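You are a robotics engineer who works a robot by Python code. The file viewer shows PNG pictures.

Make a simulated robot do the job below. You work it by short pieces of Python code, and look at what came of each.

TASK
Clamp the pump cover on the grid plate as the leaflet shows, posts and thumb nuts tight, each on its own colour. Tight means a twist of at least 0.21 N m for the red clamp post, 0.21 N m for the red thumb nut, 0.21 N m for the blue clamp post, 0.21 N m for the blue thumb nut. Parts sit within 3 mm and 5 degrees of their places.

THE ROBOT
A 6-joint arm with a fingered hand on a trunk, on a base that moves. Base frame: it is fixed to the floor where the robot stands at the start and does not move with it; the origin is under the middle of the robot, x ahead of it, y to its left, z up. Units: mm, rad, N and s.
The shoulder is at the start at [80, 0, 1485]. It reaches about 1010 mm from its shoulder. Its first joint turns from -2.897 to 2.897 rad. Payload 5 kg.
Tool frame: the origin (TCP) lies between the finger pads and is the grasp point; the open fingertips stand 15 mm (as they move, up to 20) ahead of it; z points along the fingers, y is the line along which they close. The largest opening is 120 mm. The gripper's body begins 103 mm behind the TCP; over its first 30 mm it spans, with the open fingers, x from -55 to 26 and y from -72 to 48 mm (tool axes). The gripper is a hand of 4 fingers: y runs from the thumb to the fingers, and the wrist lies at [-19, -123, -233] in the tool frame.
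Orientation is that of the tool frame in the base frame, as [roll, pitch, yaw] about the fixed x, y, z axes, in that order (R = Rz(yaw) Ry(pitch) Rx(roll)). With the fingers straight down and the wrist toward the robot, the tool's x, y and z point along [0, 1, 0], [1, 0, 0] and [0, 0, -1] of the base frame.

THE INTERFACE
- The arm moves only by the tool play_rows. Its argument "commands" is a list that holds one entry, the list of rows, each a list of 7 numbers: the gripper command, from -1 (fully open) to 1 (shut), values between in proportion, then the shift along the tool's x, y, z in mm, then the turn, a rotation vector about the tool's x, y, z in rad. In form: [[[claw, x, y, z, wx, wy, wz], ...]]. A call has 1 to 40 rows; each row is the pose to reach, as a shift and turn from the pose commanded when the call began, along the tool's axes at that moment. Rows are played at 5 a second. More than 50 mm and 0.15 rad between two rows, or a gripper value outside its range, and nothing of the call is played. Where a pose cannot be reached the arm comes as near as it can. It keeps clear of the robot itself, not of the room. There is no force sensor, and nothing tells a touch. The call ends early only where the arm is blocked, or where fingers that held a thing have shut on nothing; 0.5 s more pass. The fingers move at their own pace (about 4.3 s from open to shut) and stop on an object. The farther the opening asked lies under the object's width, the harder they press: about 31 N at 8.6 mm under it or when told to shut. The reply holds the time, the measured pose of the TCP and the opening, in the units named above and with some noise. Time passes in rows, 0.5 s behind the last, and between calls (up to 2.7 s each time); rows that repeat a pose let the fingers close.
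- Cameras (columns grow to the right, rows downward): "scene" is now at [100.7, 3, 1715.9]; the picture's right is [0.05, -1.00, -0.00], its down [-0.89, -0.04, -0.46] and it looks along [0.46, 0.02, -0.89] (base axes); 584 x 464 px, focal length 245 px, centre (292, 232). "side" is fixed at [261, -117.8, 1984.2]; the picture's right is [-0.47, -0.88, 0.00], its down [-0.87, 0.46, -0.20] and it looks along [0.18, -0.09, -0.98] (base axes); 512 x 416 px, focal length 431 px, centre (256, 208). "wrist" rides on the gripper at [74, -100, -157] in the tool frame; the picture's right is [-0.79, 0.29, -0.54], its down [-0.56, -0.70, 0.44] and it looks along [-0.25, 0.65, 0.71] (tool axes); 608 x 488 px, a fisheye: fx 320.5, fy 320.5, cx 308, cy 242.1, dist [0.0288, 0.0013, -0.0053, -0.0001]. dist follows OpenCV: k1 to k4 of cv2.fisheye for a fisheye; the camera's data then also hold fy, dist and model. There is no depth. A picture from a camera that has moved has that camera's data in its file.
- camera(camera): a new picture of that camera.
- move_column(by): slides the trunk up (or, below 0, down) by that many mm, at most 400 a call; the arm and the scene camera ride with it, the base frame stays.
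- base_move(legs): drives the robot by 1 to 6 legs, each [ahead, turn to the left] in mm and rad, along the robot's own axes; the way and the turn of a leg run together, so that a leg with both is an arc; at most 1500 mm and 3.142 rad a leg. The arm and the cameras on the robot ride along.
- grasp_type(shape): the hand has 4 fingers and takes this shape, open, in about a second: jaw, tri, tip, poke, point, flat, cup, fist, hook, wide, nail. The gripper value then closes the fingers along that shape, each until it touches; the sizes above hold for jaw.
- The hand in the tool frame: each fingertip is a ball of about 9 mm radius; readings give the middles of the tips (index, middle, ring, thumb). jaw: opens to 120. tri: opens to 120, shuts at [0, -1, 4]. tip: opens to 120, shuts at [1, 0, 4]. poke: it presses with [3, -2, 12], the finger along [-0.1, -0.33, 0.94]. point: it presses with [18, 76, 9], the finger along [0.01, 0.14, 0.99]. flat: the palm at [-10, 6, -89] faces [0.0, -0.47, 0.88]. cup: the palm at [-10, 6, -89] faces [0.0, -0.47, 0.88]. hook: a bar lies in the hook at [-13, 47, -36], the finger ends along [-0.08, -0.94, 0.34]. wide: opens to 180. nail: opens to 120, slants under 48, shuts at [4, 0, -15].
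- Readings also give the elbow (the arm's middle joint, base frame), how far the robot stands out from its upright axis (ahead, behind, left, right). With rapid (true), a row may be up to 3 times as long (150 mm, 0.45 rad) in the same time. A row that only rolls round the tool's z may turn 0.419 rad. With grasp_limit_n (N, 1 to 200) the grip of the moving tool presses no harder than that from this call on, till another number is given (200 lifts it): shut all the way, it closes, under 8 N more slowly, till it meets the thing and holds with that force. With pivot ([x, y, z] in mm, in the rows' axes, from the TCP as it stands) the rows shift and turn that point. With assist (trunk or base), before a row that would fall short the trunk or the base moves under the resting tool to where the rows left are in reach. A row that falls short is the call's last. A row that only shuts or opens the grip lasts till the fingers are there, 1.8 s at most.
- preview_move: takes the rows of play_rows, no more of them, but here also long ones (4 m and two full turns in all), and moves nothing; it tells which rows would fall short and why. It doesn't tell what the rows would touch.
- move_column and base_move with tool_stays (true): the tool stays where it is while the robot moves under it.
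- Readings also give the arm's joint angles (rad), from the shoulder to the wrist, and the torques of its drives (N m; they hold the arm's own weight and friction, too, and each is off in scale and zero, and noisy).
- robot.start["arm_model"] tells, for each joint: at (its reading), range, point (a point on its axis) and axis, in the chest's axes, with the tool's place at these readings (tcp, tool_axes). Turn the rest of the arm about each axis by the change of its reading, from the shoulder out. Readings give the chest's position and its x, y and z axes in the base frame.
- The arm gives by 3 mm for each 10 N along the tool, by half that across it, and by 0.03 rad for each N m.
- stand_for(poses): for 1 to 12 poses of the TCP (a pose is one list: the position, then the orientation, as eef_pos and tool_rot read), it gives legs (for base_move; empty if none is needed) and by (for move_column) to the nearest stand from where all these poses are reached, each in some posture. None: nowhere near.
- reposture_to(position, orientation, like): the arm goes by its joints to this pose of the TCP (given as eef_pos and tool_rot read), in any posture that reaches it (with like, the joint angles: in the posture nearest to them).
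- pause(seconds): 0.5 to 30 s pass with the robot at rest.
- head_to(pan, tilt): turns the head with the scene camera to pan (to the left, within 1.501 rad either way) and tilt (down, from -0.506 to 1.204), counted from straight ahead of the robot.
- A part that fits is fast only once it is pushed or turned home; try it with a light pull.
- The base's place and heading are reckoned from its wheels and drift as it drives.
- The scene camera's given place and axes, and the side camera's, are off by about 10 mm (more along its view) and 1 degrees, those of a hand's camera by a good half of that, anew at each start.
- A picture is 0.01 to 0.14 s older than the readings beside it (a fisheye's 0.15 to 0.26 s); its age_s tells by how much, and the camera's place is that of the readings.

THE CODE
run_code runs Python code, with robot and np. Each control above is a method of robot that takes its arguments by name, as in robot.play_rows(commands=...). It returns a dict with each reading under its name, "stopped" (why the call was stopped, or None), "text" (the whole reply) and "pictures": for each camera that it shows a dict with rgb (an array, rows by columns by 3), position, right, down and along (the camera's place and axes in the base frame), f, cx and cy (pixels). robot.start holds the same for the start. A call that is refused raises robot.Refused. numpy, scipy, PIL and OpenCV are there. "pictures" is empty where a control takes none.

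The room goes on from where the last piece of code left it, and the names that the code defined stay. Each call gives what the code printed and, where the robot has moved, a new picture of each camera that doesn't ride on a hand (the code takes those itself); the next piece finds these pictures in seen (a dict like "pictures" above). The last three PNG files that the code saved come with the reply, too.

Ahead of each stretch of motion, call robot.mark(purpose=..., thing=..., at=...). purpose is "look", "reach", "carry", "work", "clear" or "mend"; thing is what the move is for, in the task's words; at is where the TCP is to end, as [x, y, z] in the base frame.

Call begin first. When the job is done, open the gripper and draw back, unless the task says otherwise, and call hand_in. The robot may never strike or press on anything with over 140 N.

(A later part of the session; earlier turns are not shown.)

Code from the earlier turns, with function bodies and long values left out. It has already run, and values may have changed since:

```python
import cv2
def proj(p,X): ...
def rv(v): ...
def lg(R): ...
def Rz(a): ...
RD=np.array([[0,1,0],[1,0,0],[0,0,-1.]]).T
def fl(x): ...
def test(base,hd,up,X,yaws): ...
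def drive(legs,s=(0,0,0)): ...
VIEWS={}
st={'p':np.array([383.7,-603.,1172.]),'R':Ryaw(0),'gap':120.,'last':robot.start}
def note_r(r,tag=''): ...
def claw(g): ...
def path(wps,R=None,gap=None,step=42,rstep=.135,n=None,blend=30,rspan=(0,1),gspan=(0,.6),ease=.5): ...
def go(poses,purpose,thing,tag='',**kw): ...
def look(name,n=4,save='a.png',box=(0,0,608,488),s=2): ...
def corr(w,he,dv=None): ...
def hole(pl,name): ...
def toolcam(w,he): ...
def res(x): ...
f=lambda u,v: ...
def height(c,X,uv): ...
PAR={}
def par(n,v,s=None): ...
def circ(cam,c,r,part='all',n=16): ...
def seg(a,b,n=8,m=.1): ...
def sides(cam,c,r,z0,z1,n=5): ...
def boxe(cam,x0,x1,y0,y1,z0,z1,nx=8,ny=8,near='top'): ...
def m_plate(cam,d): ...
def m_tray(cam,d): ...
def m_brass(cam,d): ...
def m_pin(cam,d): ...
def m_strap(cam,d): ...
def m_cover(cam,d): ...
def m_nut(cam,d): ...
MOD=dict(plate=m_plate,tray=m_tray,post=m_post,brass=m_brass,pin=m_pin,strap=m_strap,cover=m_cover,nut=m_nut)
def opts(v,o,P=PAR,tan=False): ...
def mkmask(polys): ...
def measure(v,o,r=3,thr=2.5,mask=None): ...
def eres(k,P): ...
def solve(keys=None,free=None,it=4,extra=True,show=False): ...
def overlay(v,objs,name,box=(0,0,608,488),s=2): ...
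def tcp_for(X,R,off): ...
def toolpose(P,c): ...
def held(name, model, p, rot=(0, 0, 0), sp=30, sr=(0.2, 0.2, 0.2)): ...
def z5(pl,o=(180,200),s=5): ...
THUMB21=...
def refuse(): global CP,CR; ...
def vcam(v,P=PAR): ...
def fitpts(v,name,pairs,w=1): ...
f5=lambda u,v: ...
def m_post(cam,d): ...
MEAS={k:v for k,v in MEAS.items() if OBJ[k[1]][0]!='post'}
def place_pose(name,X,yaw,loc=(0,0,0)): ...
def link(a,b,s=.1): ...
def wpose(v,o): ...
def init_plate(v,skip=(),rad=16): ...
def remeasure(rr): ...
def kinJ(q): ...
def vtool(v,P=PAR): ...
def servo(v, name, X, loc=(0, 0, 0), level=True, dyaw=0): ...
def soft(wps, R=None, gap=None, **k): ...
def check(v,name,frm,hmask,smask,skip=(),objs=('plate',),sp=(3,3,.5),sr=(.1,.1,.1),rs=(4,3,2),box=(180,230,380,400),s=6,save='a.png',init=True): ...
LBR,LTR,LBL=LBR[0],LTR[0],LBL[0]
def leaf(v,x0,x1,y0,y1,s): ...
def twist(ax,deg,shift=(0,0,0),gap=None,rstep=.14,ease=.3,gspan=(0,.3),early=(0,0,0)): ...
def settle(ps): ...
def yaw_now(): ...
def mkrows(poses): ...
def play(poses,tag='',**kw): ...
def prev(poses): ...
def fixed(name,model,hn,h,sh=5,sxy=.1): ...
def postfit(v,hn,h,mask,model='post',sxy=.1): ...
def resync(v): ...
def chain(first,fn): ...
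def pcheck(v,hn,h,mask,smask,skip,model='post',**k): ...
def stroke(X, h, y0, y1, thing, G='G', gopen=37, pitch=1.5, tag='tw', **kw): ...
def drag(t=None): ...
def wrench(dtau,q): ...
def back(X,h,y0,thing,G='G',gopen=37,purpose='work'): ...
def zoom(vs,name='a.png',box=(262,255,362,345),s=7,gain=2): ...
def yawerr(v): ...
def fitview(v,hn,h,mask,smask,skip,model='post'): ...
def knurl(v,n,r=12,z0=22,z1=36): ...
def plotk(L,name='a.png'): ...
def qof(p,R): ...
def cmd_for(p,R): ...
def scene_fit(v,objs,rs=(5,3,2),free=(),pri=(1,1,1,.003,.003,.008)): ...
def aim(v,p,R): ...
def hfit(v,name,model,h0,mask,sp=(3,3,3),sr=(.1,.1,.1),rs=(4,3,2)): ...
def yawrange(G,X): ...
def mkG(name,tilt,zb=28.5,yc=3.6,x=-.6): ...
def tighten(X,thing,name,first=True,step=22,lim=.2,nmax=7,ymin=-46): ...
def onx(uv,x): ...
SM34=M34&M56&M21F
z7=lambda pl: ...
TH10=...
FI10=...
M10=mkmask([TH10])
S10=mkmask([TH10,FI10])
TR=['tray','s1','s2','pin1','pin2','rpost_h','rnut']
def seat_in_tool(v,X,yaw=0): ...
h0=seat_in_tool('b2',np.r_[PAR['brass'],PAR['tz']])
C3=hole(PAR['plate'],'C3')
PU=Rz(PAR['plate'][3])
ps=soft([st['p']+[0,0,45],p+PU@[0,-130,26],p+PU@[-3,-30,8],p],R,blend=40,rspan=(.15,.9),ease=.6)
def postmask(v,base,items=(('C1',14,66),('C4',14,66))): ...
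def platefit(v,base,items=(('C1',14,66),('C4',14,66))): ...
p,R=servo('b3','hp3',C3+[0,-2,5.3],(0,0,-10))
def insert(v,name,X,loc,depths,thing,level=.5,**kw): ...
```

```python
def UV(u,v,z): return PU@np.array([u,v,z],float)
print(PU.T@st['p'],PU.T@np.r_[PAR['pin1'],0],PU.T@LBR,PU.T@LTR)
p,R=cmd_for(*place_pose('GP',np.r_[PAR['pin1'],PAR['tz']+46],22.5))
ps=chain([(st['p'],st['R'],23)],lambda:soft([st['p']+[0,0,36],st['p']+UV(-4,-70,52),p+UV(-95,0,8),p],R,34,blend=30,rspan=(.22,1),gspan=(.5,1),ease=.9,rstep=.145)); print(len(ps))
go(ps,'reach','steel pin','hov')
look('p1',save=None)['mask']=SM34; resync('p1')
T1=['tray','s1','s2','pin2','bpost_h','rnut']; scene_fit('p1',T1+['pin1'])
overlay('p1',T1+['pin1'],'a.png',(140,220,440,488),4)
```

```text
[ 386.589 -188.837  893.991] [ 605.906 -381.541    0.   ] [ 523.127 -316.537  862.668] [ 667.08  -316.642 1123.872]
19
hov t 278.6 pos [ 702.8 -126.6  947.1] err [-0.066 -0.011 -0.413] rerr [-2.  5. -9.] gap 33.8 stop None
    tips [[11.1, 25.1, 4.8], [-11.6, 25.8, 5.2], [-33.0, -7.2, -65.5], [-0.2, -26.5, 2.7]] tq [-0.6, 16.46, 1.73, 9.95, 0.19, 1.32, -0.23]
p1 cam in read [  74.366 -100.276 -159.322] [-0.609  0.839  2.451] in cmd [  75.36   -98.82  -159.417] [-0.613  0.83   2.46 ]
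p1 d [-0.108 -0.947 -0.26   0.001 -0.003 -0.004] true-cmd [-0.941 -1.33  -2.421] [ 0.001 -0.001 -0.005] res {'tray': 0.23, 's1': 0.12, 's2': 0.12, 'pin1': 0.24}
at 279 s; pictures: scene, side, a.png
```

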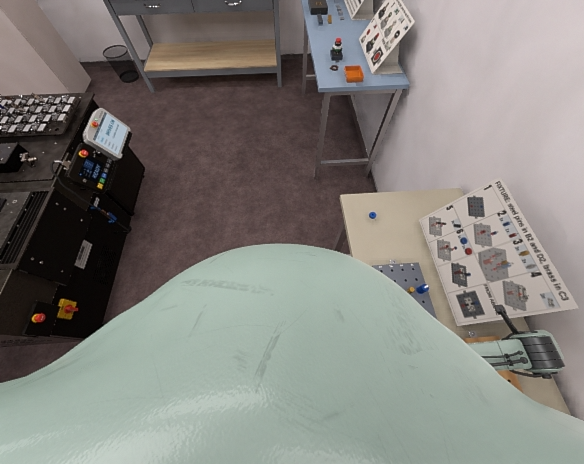

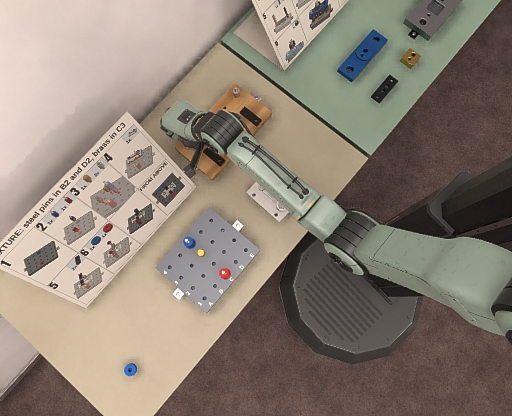

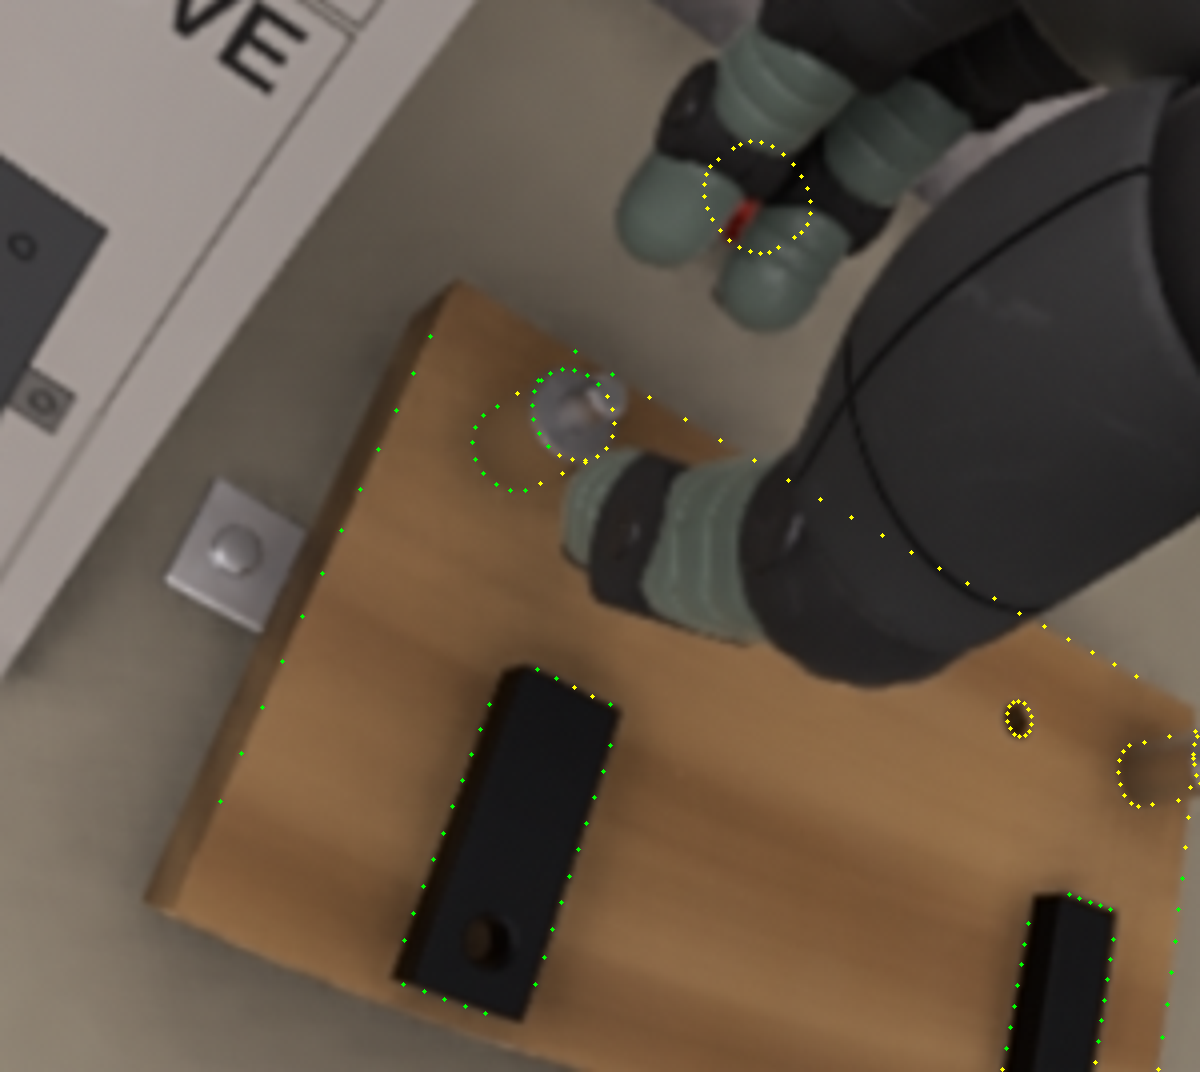

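```python
mkG('GP',.06,zb=18,yc=2.3,x=-.6)
def pick_pin(v,k,v2,name,objs):
    p,R=aim(v,*place_pose('GP',np.r_[PAR[k],PAR['tz']],22.5)); print(p-st['p']); assert np.linalg.norm((p-st['p'])[:2])<5
    go(path([p],R,25,step=20,gspan=(0,1))+[(p,R,0)],'reach','steel pin','grip',grasp_limit_n=12)
    look(v2,save=None)['mask']=S10; scene_fit(v2,objs)
    h0=seat_in_tool(v2,np.r_[PAR[k],PAR['tz']]); print(h0)
    hfit(v2,name,'pin',h0,M10,sp=(1,1,.2),sr=(.03,.03,.01),rs=(2,2)); print(PAR[k],PAR['tz'])
    overlay(v2,[name]+objs,'b.png',(240,260,360,370),9)
MOD['pin']=lambda cam,d:[circ(cam,(0,0,0),d[0],'near',24),circ(cam,(0,0,d[1]),d[0],n=28),circ(cam,(0,0,d[3]),d[2],'far',16)]+sides(cam,(0,0),d[0],0,d[1],5)
par('D_pin',[8.8,24.4,3.3,37],2)
ks=[k for k in MEAS if k[1] in('pin1','pin2')]
for rr in (2,2):
    for k in ks: measure(*k,rr)
    solve(ks,['pin1','pin2','D_pin'],show=True,extra=False)
pick_pin('p1','pin1','p2','hs2',T1)
```

```text
med res px 0.24231779504464623
  D_pin [ 8.821 24.345  2.831 37.972] +- [0.019 0.063 0.068 0.129]
  pin1 [ 704.854 -126.151] +- [0.034 0.028]
  pin2 [ 779.94  -311.456] +- [0.077 0.064]
med res px 0.22895042904684548
  D_pin [ 8.822 24.344  2.948 37.862] +- [0.019 0.063 0.066 0.123]
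  pin1 [ 704.848 -126.153] +- [0.034 0.028]
  pin2 [ 779.949 -311.467] +- [0.076 0.064]
[  0.896   1.25  -46.033]
grip t 281.2 pos [ 702.5 -125.6  902.1] err [-0.779 -0.29   0.299] rerr [ 0. -8.  2.] gap 8.8 stop None
    tips [[11.8, 9.3, 5.5], [-10.8, 13.8, 4.5], [-33.5, -8.3, -69.7], [-0.2, -14.1, 3.0]] tq [-0.9, 17.77, 2.28, 8.79, 0.12, 1.34, -0.28]
p2 cam in read [  73.801  -96.669 -158.329] [-0.607  0.837  2.455] in cmd [  73.973  -98.823 -157.784] [-0.611  0.846  2.449]
p2 d [ 0.296  0.123 -0.087  0.001 -0.005 -0.   ] true-cmd [-0.381 -0.161 -1.799] [ 0.002 -0.01   0.001] res {'tray': 0.15, 's1': 0.11, 's2': 0.07, 'pin2': 0.26, 'bpost_h': 0.42}
[-1.422  0.27  18.539 -0.002  0.069  0.   ]
hs2 [-1.475  0.159 18.554  0.019  0.075  0.   ] world [ 704.768 -126.244  881.499] [ 0.014 -0.017  1.   ] res 0.30273113601545837
[ 704.848 -126.153] [881.522]
at 281 s; pictures: scene, side, b.png
```

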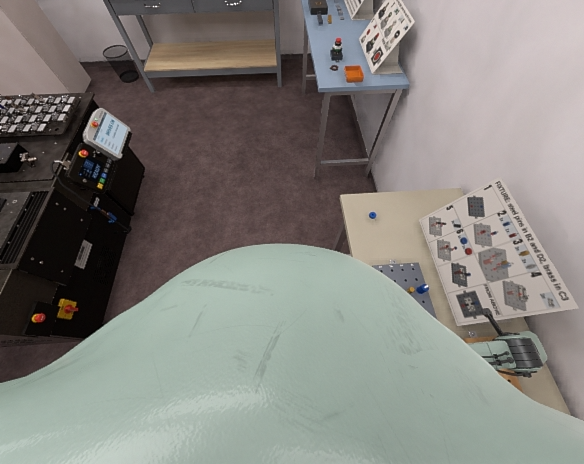

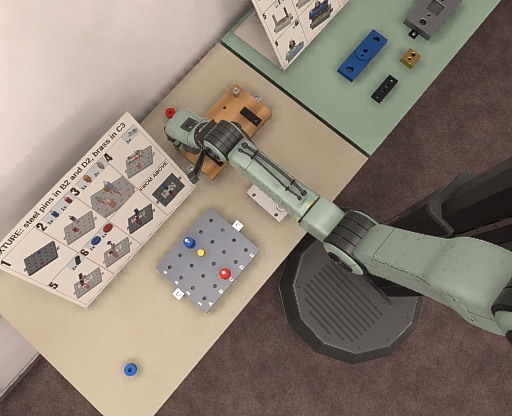

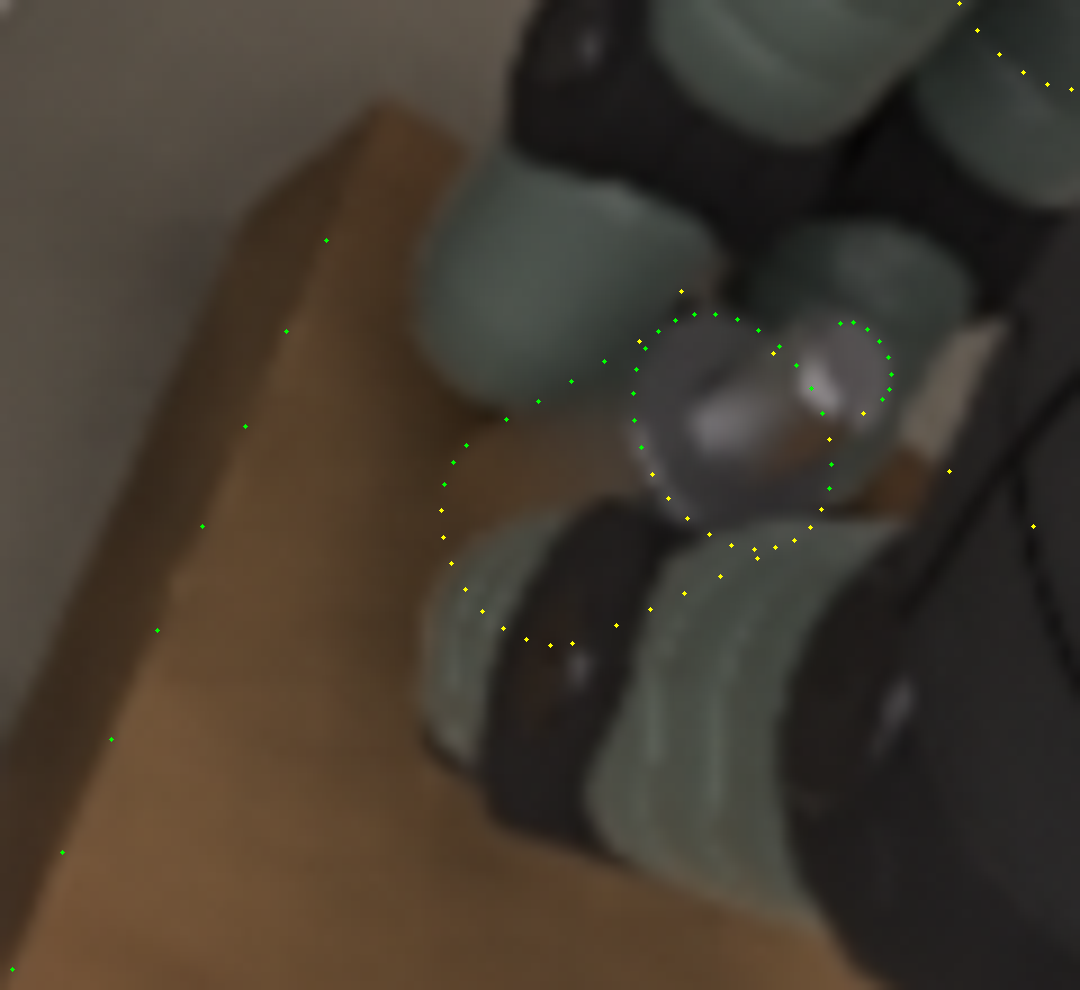

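```python
ITEMS=[('C1',14,66),('C4',14,66),('C3',10,27)]
def tail(ps,dz=(1.2,.3,0)):
    p,R,g=ps[-1]; return ps+[(p-[0,0,3-d],R,g) for d in dz]
def carry_pin(name,hn,v,n2,yaw=22.5,via=()):
    X=hole(PAR['plate'],hn); p,R=cmd_for(*place_pose(name,X+[0,0,20],yaw))
    ps=tail(path([st['p']+[0,0,46],*via,p+UV(0,-70,48),p+[0,0,48],p],R,blend=30,rspan=(.15,.8),ease=.7),(.7,0)); print(len(ps))
    go(ps,'carry','steel pin','near')
    look(v,8,save=None); platefit(v,S10,ITEMS)
    hfit(v,n2,'pin',PAR[name],M10,sp=(1,1,.2),sr=(.03,.03,.01),rs=(3,2)); servo(v,n2,X,(0,0,-10))
    overlay(v,[n2,'plate'],'a.png',(160,200,400,420),5); zoom([v],'b.png',(260,275,355,355),8,2)
carry_pin('hs2','B2','p3','hs3',via=[st['p']+UV(-100,-3,55)])
```

```text
18
near t 285.0 pos [374.7 -11.  912.7] err [-1.428 -1.525 -0.442] rerr [5. 1. 6.] gap 6.3 stop None
    tips [[11.1, 9.0, 5.5], [-12.8, 12.8, 4.6], [-32.5, -5.4, -78.7], [0.2, -15.0, 4.7]] tq [0.4, 8.08, 2.65, 9.21, -1.05, 0.93, -0.19]
p3 cam in read [  73.8    -99.183 -157.51 ] [-0.607  0.841  2.451] in cmd [  71.502 -101.673 -157.515] [-0.598  0.845  2.448]
p3 shift [-2  0] 6 [ 0.524 -0.905  0.654  0.004 -0.005 -0.   ]
p3 d [-0.145 -0.482  1.513  0.002  0.003 -0.005] true-cmd [-2.34  -2.09  -0.832] [0.007 0.005 0.003] res {'plate': 0.37}
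hs3 [-2.049  0.192 18.503 -0.001  0.061  0.   ] world [376.103 -13.031 893.895] [-0.018  0.005  1.   ] res 0.3392500764045391
part at [376.278 -13.082 883.897] to go [ 0.943  2.241 -7.983] axis [-0.018  0.005  1.   ]
at 285 s; pictures: scene, side, a.png, b.png
```

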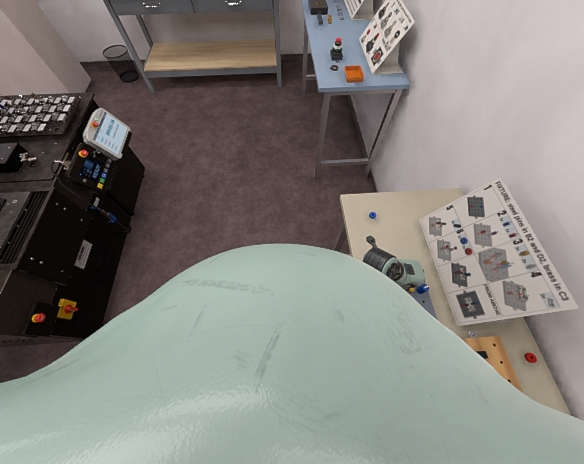

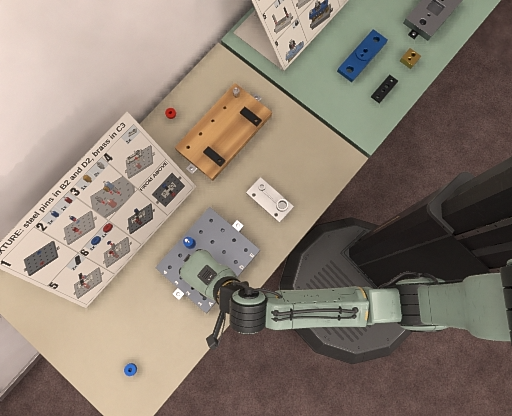

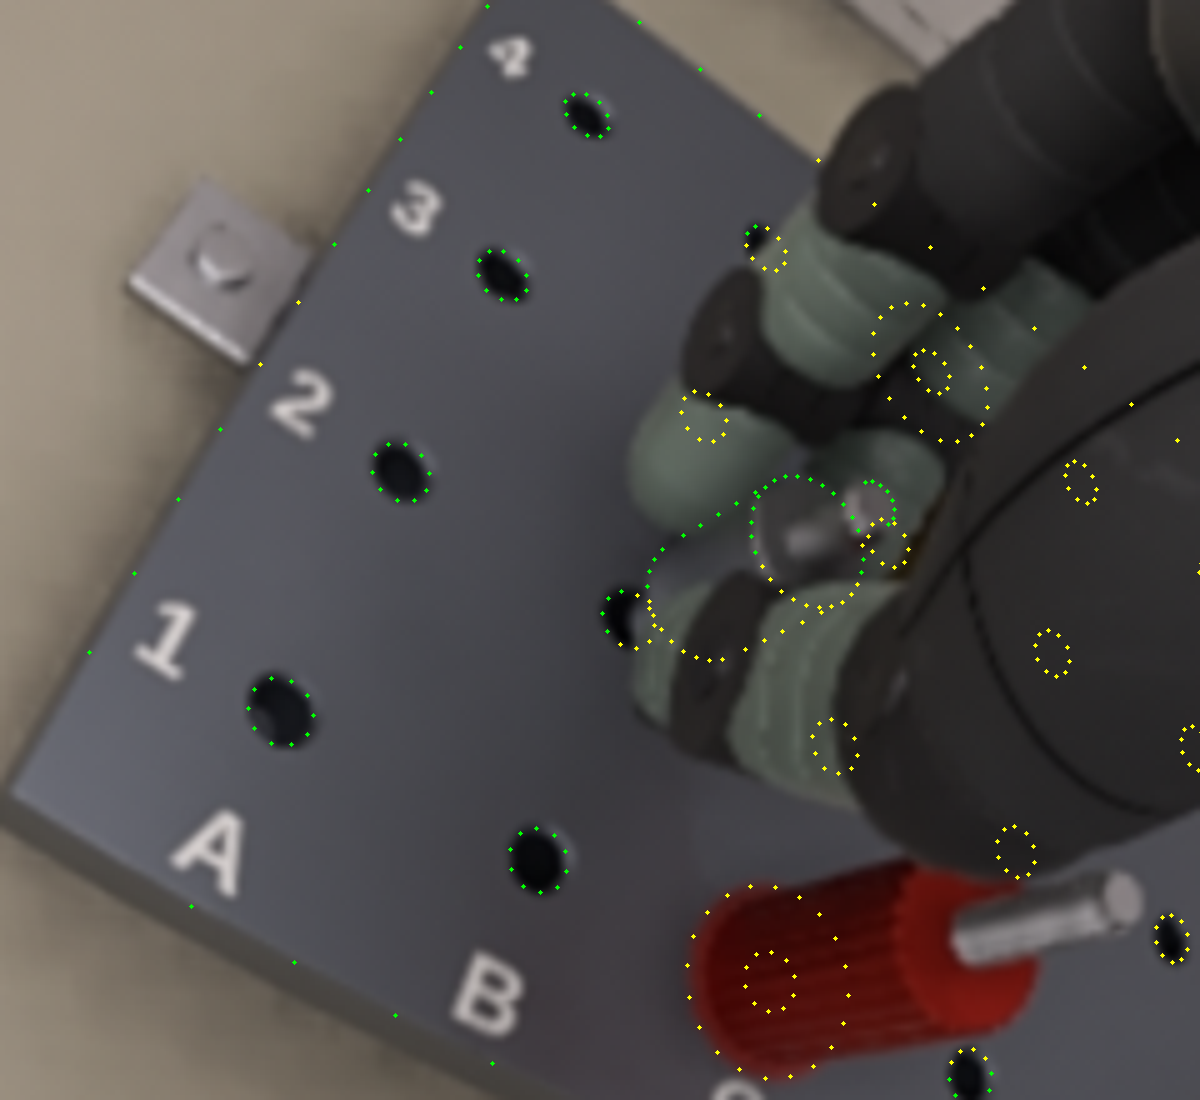

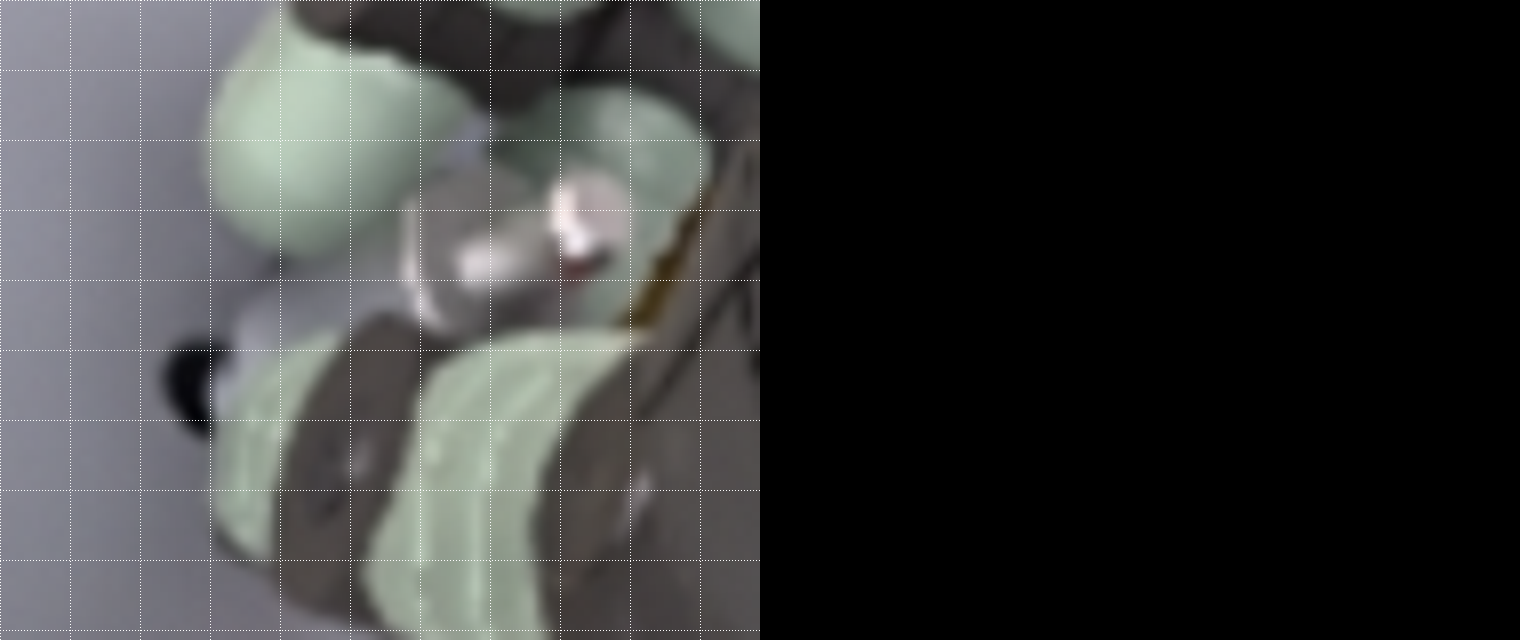

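```python
def finish_pin(v,n,ref,hn,v2,n2,v3):
    X=hole(PAR['plate'],hn); p,R=servo(v,n,X+[0,0,5.3],(0,0,-10),level=False)
    go(soft([p],R,n=1),'carry','steel pin','near2')
    look(v2,8,save=None); platefit(v2,S10,ITEMS)
    hfit(v2,n2,'pin',PAR[ref],M10,sp=(1,1,.2),sr=(.03,.03,.01),rs=(3,2))
    po,Ro=wpose(v2,n2); e=(X-po-Ro@[0,0,-10])[:2]; print('E',e)
    overlay(v2,[n2,'plate'],'b.png',(240,260,360,370),7)
    if np.linalg.norm(e)>1.8: return
    insert(v2,n2,X,(0,0,-10),(3.5,1,-2,-5.5,-9,-10.8,-11),'steel pin')
    look(v3,8,save=None); platefit(v3,S10,ITEMS+[(hn,10,38)]); w=postfit(v3,hn,1,M10,'pin')
    overlay(v3,[w,'plate'],'a.png',(240,260,360,370),7)
finish_pin('p3','hs3','hs3','B2','p4','hs4','p5')
```

```text
part at [376.278 -13.082 883.897] to go [ 0.943  2.241 -2.683] axis [-0.018  0.005  1.   ]
near2 t 285.5 pos [376.2  -9.3 910. ] err [-0.872 -2.067 -0.459] rerr [5. 1. 6.] gap 6.3 stop None
    tips [[11.1, 9.0, 5.5], [-12.8, 12.8, 4.6], [-32.5, -5.4, -78.7], [0.2, -15.0, 4.7]] tq [-1.75, 9.24, 2.7, 10.32, -1.07, 0.89, -0.32]
p4 cam in read [  73.531  -99.828 -157.657] [-0.607  0.84   2.453] in cmd [  70.516 -102.011 -157.605] [-0.598  0.844  2.45 ]
p4 shift [-3 -1] 6 [ 0.122 -2.295  1.148  0.005 -0.006  0.002]
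p4 d [-0.334 -1.79   1.687  0.002 -0.    -0.005] true-cmd [-2.326 -4.306 -0.695] [0.007 0.003 0.003] res {'plate': 0.32}
hs4 [-1.693  0.679 18.484  0.01   0.046 -0.   ] world [377.418 -12.494 891.408] [-0.029 -0.01   1.   ] res 0.24171369828579503
E [-0.489  1.55 ]
part at [377.711 -12.391 881.413] to go [-0.489  1.55  -5.499] axis [-0.029 -0.01   1.   ]
part at [377.711 -12.391 881.413] to go [-0.489  1.55  -5.499] axis [-0.029 -0.01   1.   ]
ins t 287.0 pos [375.3  -8.1 896. ] err [-1.699 -2.563  2.008] rerr [ 8. -5.  8.] gap 6.3 stop None
    tips [[10.9, 7.9, 5.1], [-12.8, 12.8, 4.6], [-32.5, -5.4, -78.7], [0.2, -15.0, 4.7]] tq [-0.59, 7.22, 2.76, 7.83, -0.49, 0.8, -0.31]
p5 cam in read [  73.155  -98.998 -158.422] [-0.608  0.842  2.453] in cmd [  69.741 -103.137 -160.224] [-0.6    0.854  2.448]
p5 shift [-2  1] 6 [ 1.442 -0.55   0.162  0.002 -0.004  0.   ]
p5 d [ 1.138 -0.226  0.214  0.001  0.002 -0.007] true-cmd [-1.216 -3.306  0.779] [ 0.009 -0.002  0.001] res {'plate': 0.37}
p5 B2 height [0.024 0.084 1.077] in tool [-2.143 -0.57  17.805]
at 287 s; pictures: scene, side, b.png, a.png
```

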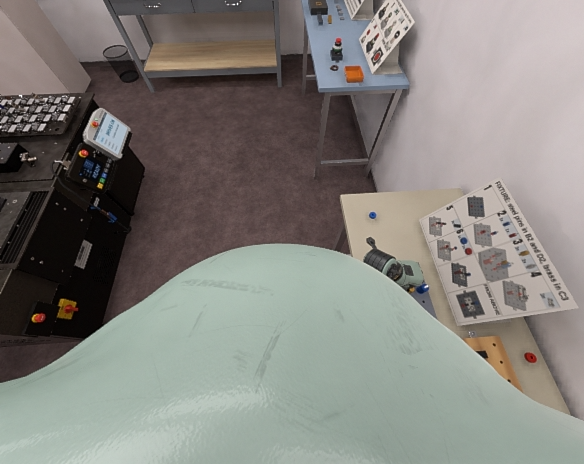

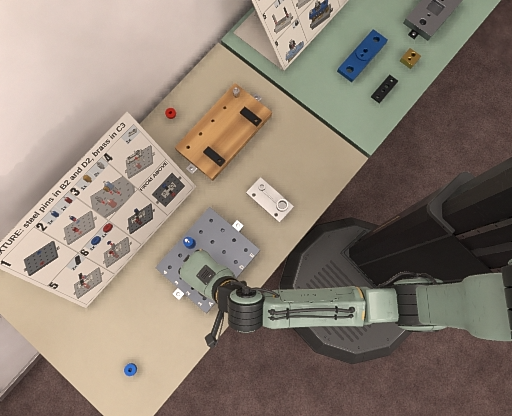

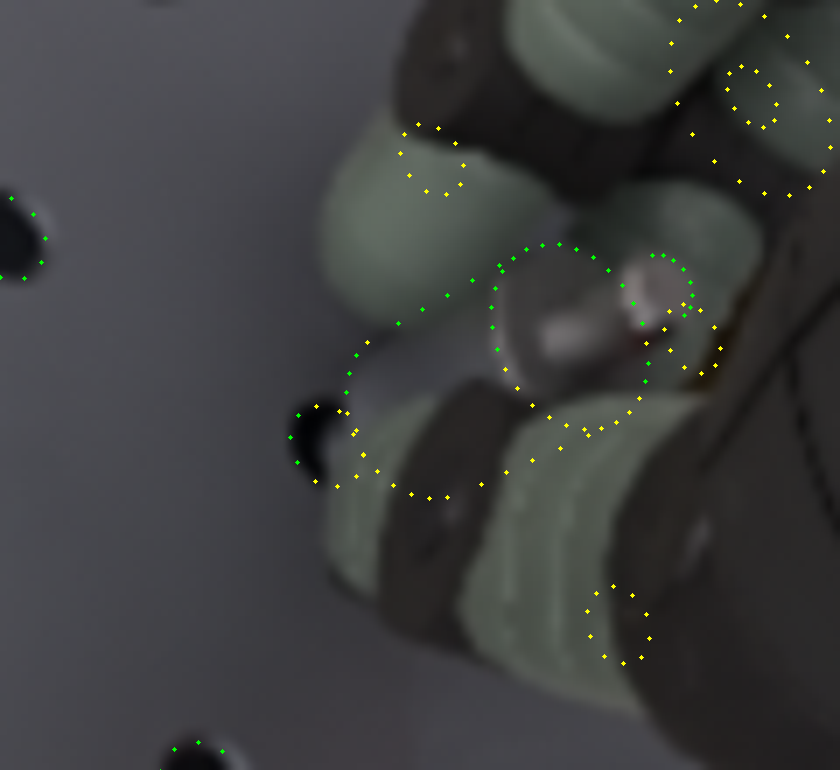

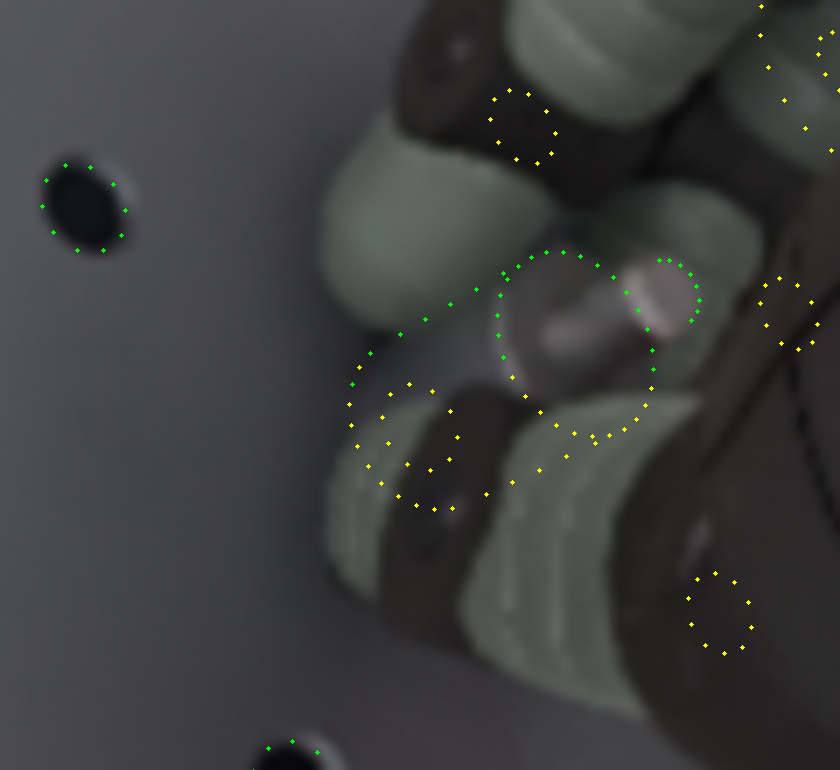

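```python
ITEMS.append(('B2',10,38))
p,R=cmd_for(*place_pose('GP',np.r_[PAR['pin2'],PAR['tz']+46],22.5))
ps=chain([(st['p'],st['R'],24)],lambda:tail(path([st['p']+[0,0,76],p+[0,0,22],p+[0,0,3]],R,34,blend=20,rspan=(.22,1),gspan=(.5,1),ease=.9),(.7,0))); print(len(ps))
go(ps,'reach','steel pin','hov')
look('q1',save=None)['mask']=SM34; resync('q1')
T2=['tray','s1','s2','rpost_h','brass_h','pin1_h','bpost_h','rnut']; scene_fit('q1',T2+['pin2'],free=['pin2']); print(PAR['pin2'])
overlay('q1',T2+['pin2'],'a.png',(0,140,400,488),3)
```

```text
24
hov t 293.0 pos [ 778.2 -312.9  946.6] err [-0.091 -1.462 -0.922] rerr [ 3. -6.  6.] gap 32.1 stop None
    tips [[11.3, 26.1, 5.1], [-11.2, 24.7, 4.9], [-33.3, -8.9, -64.6], [-0.5, -26.4, 3.7]] tq [-0.6, 18.82, 2.83, 9.4, 0.77, 0.94, -0.5]
q1 cam in read [  73.712  -98.196 -157.233] [-0.607  0.839  2.454] in cmd [  71.599 -100.485 -155.728] [-0.604  0.85   2.447]
q1 d [-0.024  0.272  1.334  0.001  0.001  0.001] true-cmd [-0.874 -0.249 -0.81 ] [ 0.002  0.002 -0.001] res {'tray': 0.09, 's1': 0.19, 's2': 0.16, 'rpost_h': 0.51, 'brass_h': 0.25, 'pin1_h': 0.34, 'bpost_h': 0.43, 'rnut': 0.12, 'pin2': 0.34}
[ 780.017 -311.339]
at 293 s; pictures: scene, side, a.png
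```

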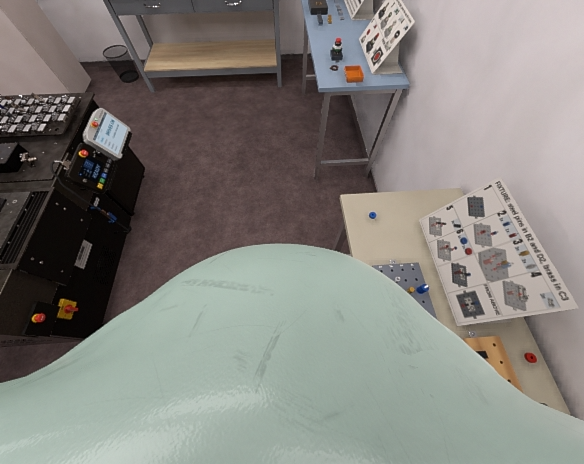

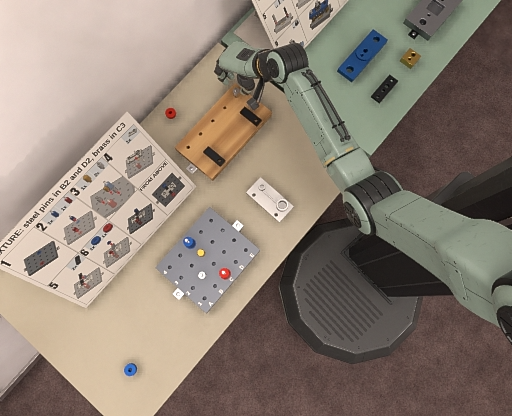

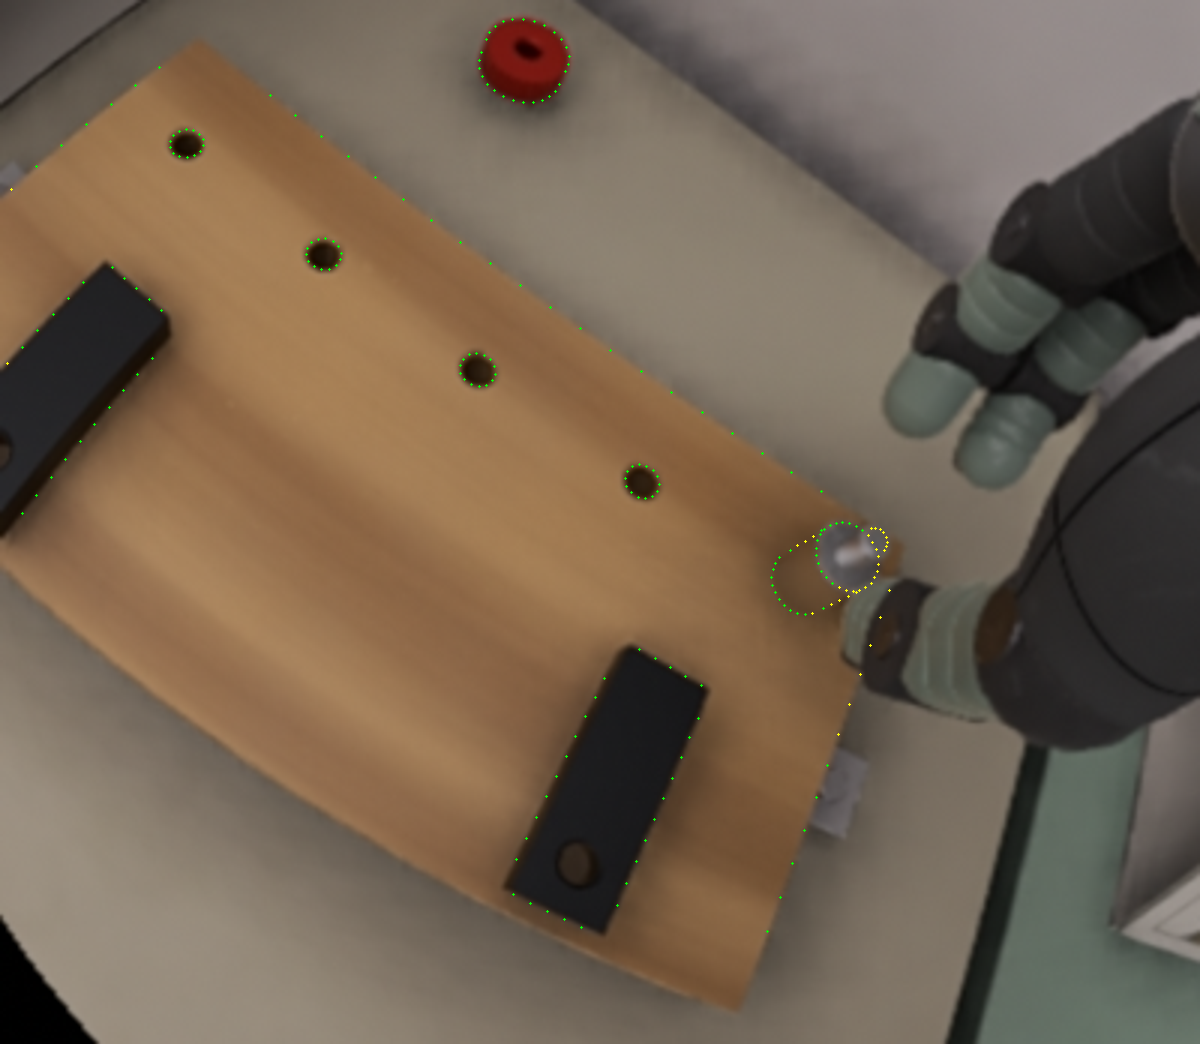

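```python
mkG('GP',.06,zb=18,yc=2.5,x=-.1)
PAR['d_q1'][2]-=1.0  # the picture lags the descent
pick_pin('q1','pin2','q2','ht2',T2); PAR['d_q1'][2]+=1.0
assert 4<st['last']['finger_gap']<14
X=hole(PAR['plate'],'D2'); p,R=cmd_for(*place_pose('ht2',X+[0,0,20],22.5))
ps=tail(path([st['p']+[0,0,46],p+[0,0,26],p],R,blend=24,rspan=(.15,.8),ease=.7),(.7,0)); print(len(ps))
go(ps,'carry','steel pin','near')
look('q3',8,save=None); platefit('q3',S10,ITEMS)
hfit('q3','ht3','pin',PAR['ht2'],M10,sp=(1,1,.2),sr=(.03,.03,.01),rs=(3,2)); servo('q3','ht3',X,(0,0,-10))
overlay('q3',['ht3','plate'],'a.png',(60,160,400,460),4)
```

```text
[ -0.423   0.518 -45.069]
grip t 295.9 pos [ 778.9 -308.6  901.1] err [ 0.512  3.516 -0.076] rerr [2. 3. 0.] gap 10.1 stop None
    tips [[10.9, 9.1, 3.8], [-11.2, 13.5, 4.7], [-33.3, -8.0, -71.3], [0.2, -15.1, 3.9]] tq [-0.28, 18.32, 2.77, 9.63, 0.91, 0.98, -0.54]
q2 cam in read [  71.412 -100.986 -157.669] [-0.609  0.84   2.453] in cmd [  73.935  -98.903 -157.884] [-0.604  0.839  2.455]
q2 d [ 0.485  0.462  0.963  0.002 -0.001 -0.   ] true-cmd [-0.217  1.933 -1.392] [ 0.004  0.003 -0.002] res {'tray': 0.1, 's1': 0.31, 's2': 0.13, 'rpost_h': 0.67, 'brass_h': 0.59, 'pin1_h': 0.55, 'bpost_h': 0.67, 'rnut': 0.17}
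[-1.913  0.171 18.291 -0.008  0.06   0.   ]
ht2 [-2.863  0.54  18.245 -0.004  0.075  0.   ] world [ 780.718 -312.078  881.583] [0.015 0.002 1.   ] res 0.2659457656714616
[ 780.017 -311.339] [881.522]
18
near t 299.8 pos [407.1 -80.4 914.7] err [1.654 2.43  1.898] rerr [-1.  8. -3.] gap 9.3 stop None
    tips [[10.6, 7.9, 4.3], [-12.3, 13.7, 3.5], [-33.1, -5.1, -78.0], [0.2, -15.1, 3.9]] tq [-0.3, 6.89, 2.95, 9.2, -0.47, 1.06, -0.34]
q3 cam in read [  72.357  -99.061 -159.204] [-0.609  0.84   2.454] in cmd [  74.001  -95.015 -161.788] [-0.606  0.831  2.46 ]
q3 shift [0 0] 8 [-0.509 -0.746  0.194  0.004 -0.005 -0.001]
q3 d [-0.979 -0.439  0.398  0.003  0.001 -0.004] true-cmd [0.13  0.998 1.229] [ 0.002  0.01  -0.007] res {'plate': 0.3}
ht3 [-3.485  0.773 18.2    0.018  0.066  0.   ] world [408.685 -84.159 895.895] [ 0.008 -0.026  1.   ] res 0.22176059523753178
part at [408.605 -83.903 885.899] to go [-1.349 -1.086 -9.985] axis [ 0.008 -0.026  1.   ]
at 300 s; pictures: scene, side, b.png, a.png
```

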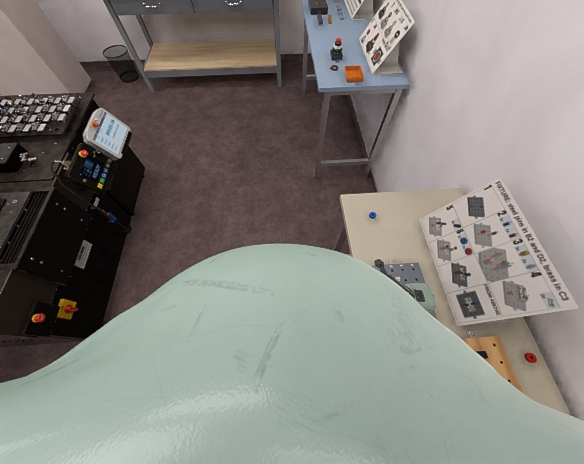

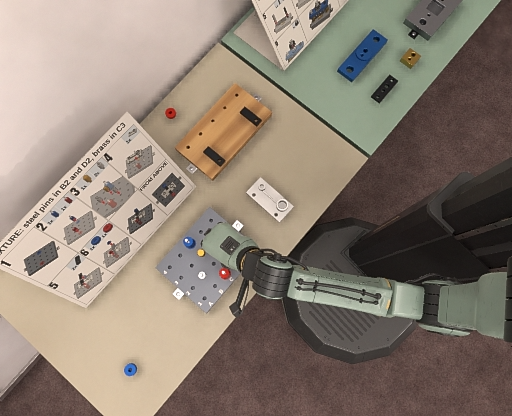

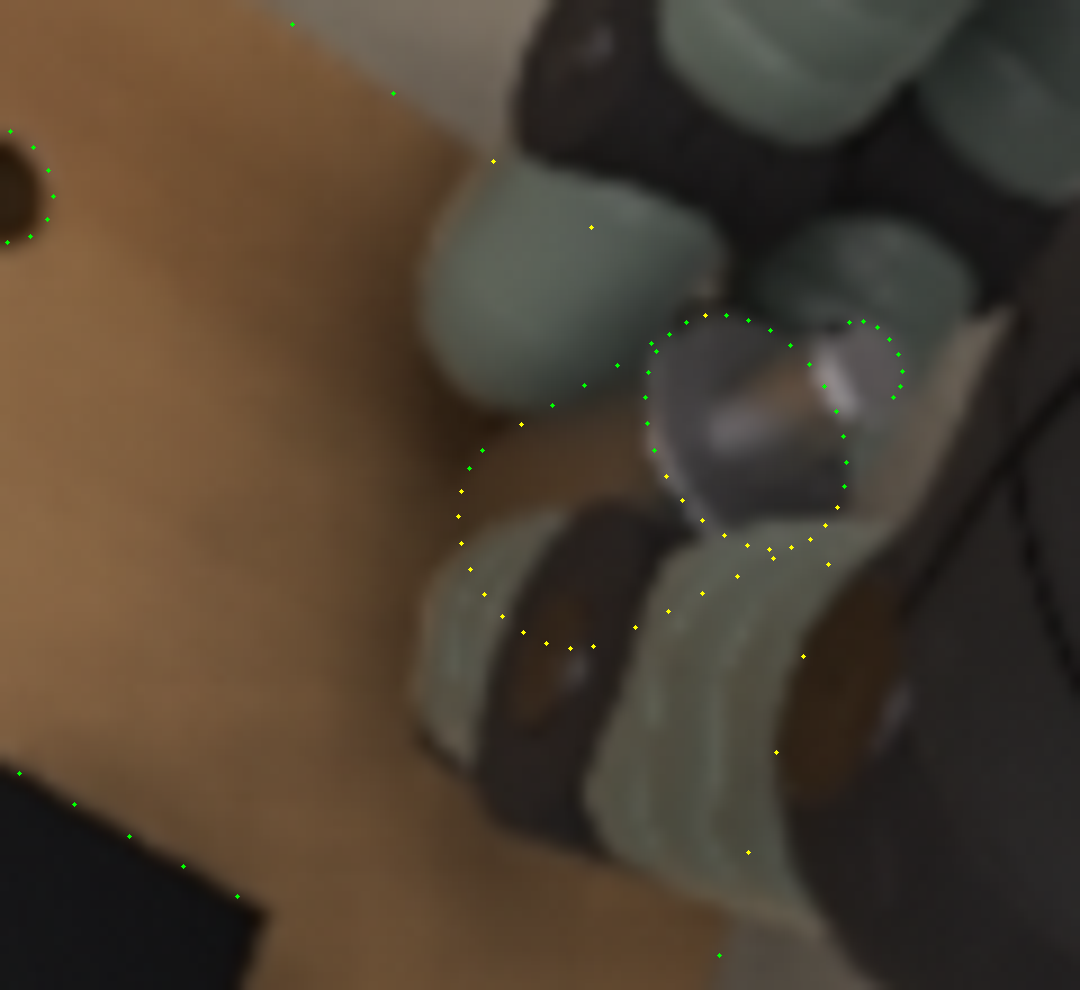

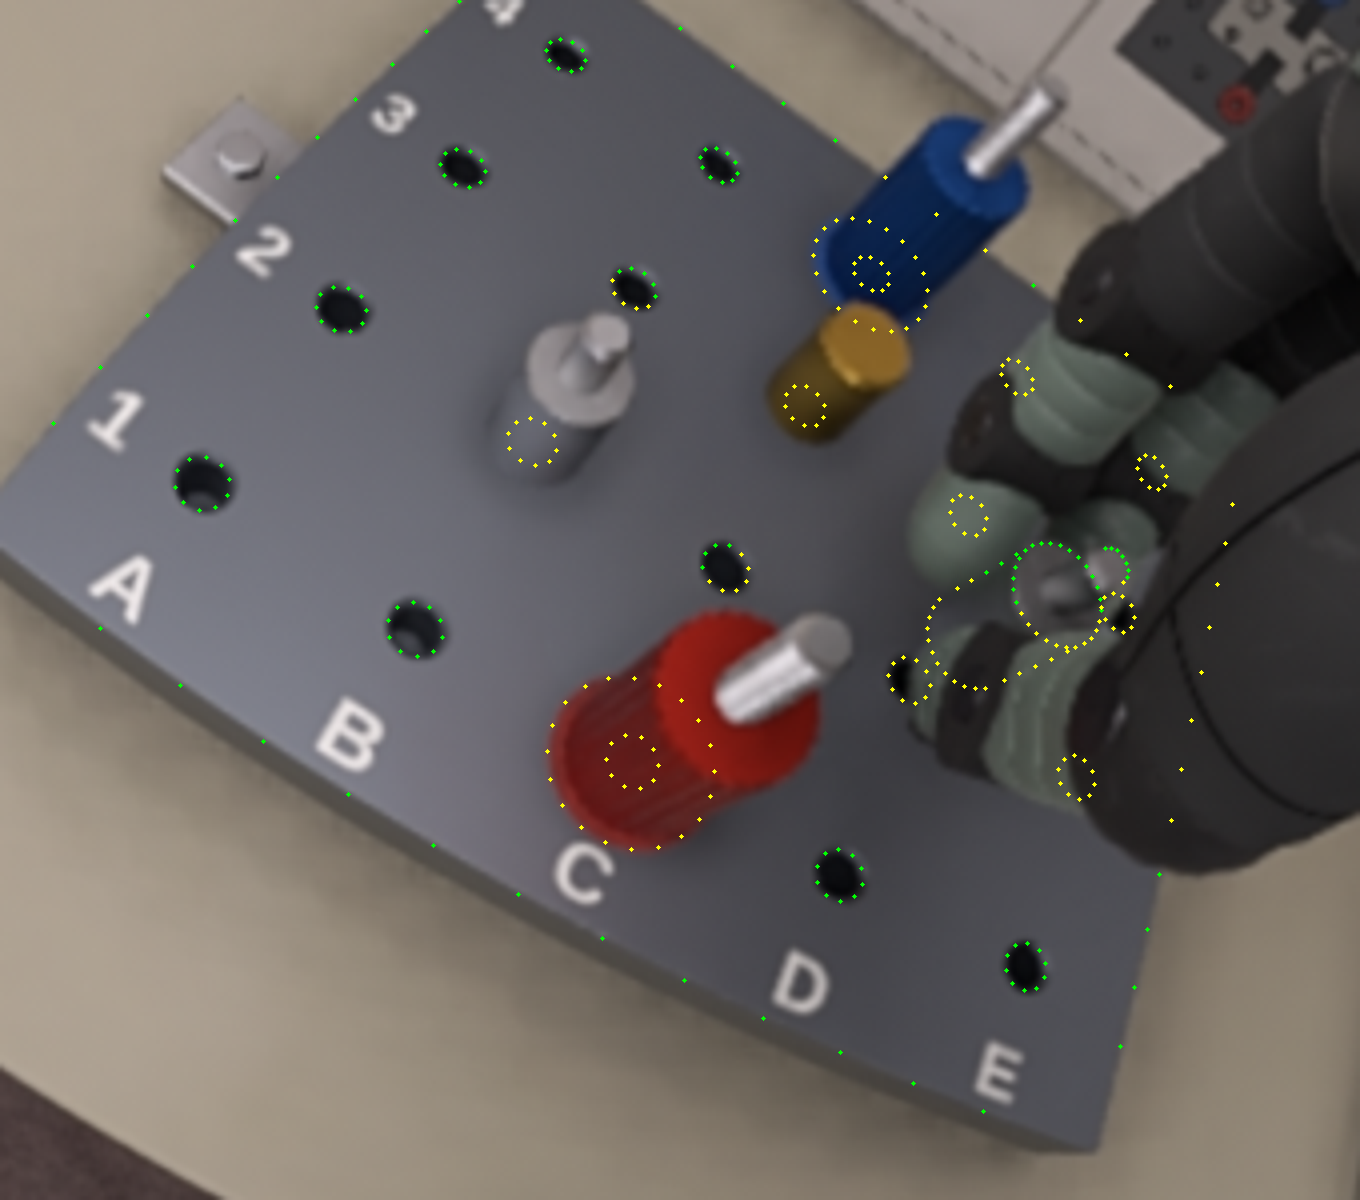

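```python
finish_pin('q3','ht3','ht3','D2','q4','ht4','q5')
```

```text
part at [408.605 -83.903 885.899] to go [-1.349 -1.086 -4.685] axis [ 0.008 -0.026  1.   ]
near2 t 300.5 pos [406.1 -81.5 909.7] err [2.003 2.416 1.583] rerr [ 3.  1. -5.] gap 9.2 stop None
    tips [[10.6, 7.9, 4.3], [-12.3, 13.7, 3.5], [-33.1, -5.1, -78.0], [0.2, -15.1, 3.9]] tq [-1.18, 6.36, 2.54, 9.49, -0.79, 1.02, -0.33]
q4 cam in read [  73.653 -100.613 -158.624] [-0.608  0.838  2.452] in cmd [  75.236  -97.395 -160.145] [-0.608  0.839  2.458]
q4 shift [-1 -1] 8 [-0.063 -1.387  0.425  0.001 -0.001  0.002]
q4 d [-0.644 -1.299  0.463 -0.001  0.004 -0.002] true-cmd [-0.176  0.477  0.612] [ 0.002  0.007 -0.007] res {'plate': 0.38}
ht4 [-3.985  0.752 18.178 -0.011  0.074  0.   ] world [407.255 -86.251 890.622] [0.002 0.005 1.   ] res 0.41795038755646363
E [0.019 1.309]
part at [407.237 -86.298 880.622] to go [ 0.019  1.309 -4.708] axis [0.002 0.005 1.   ]
part at [407.237 -86.298 880.622] to go [ 0.019  1.309 -4.708] axis [0.002 0.005 1.   ]
ins t 301.9 pos [406.2 -81.9 895.1] err [2.108 0.773 2.687] rerr [-1.  1. -5.] gap 9.1 stop None
    tips [[10.6, 7.9, 4.3], [-12.3, 13.7, 3.5], [-33.1, -5.1, -78.0], [0.2, -15.1, 3.9]] tq [0.61, 6.61, 2.49, 10.02, -0.45, 1.13, -0.32]
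q5 cam in read [  75.499 -100.104 -158.022] [-0.606  0.839  2.453] in cmd [  76.105  -97.067 -160.572] [-0.61   0.837  2.458]
q5 shift [-2  1] 8 [ 1.37  -0.79   0.67   0.007 -0.004  0.002]
q5 d [ 0.245 -0.631  1.324  0.002  0.    -0.003] true-cmd [0.622 0.528 2.243] [ 0.002  0.003 -0.007] res {'plate': 0.33}
q5 D2 height [0.046 0.267 0.682] in tool [-3.499  0.062 18.09 ]
at 302 s; pictures: scene, side, b.png, a.png
```

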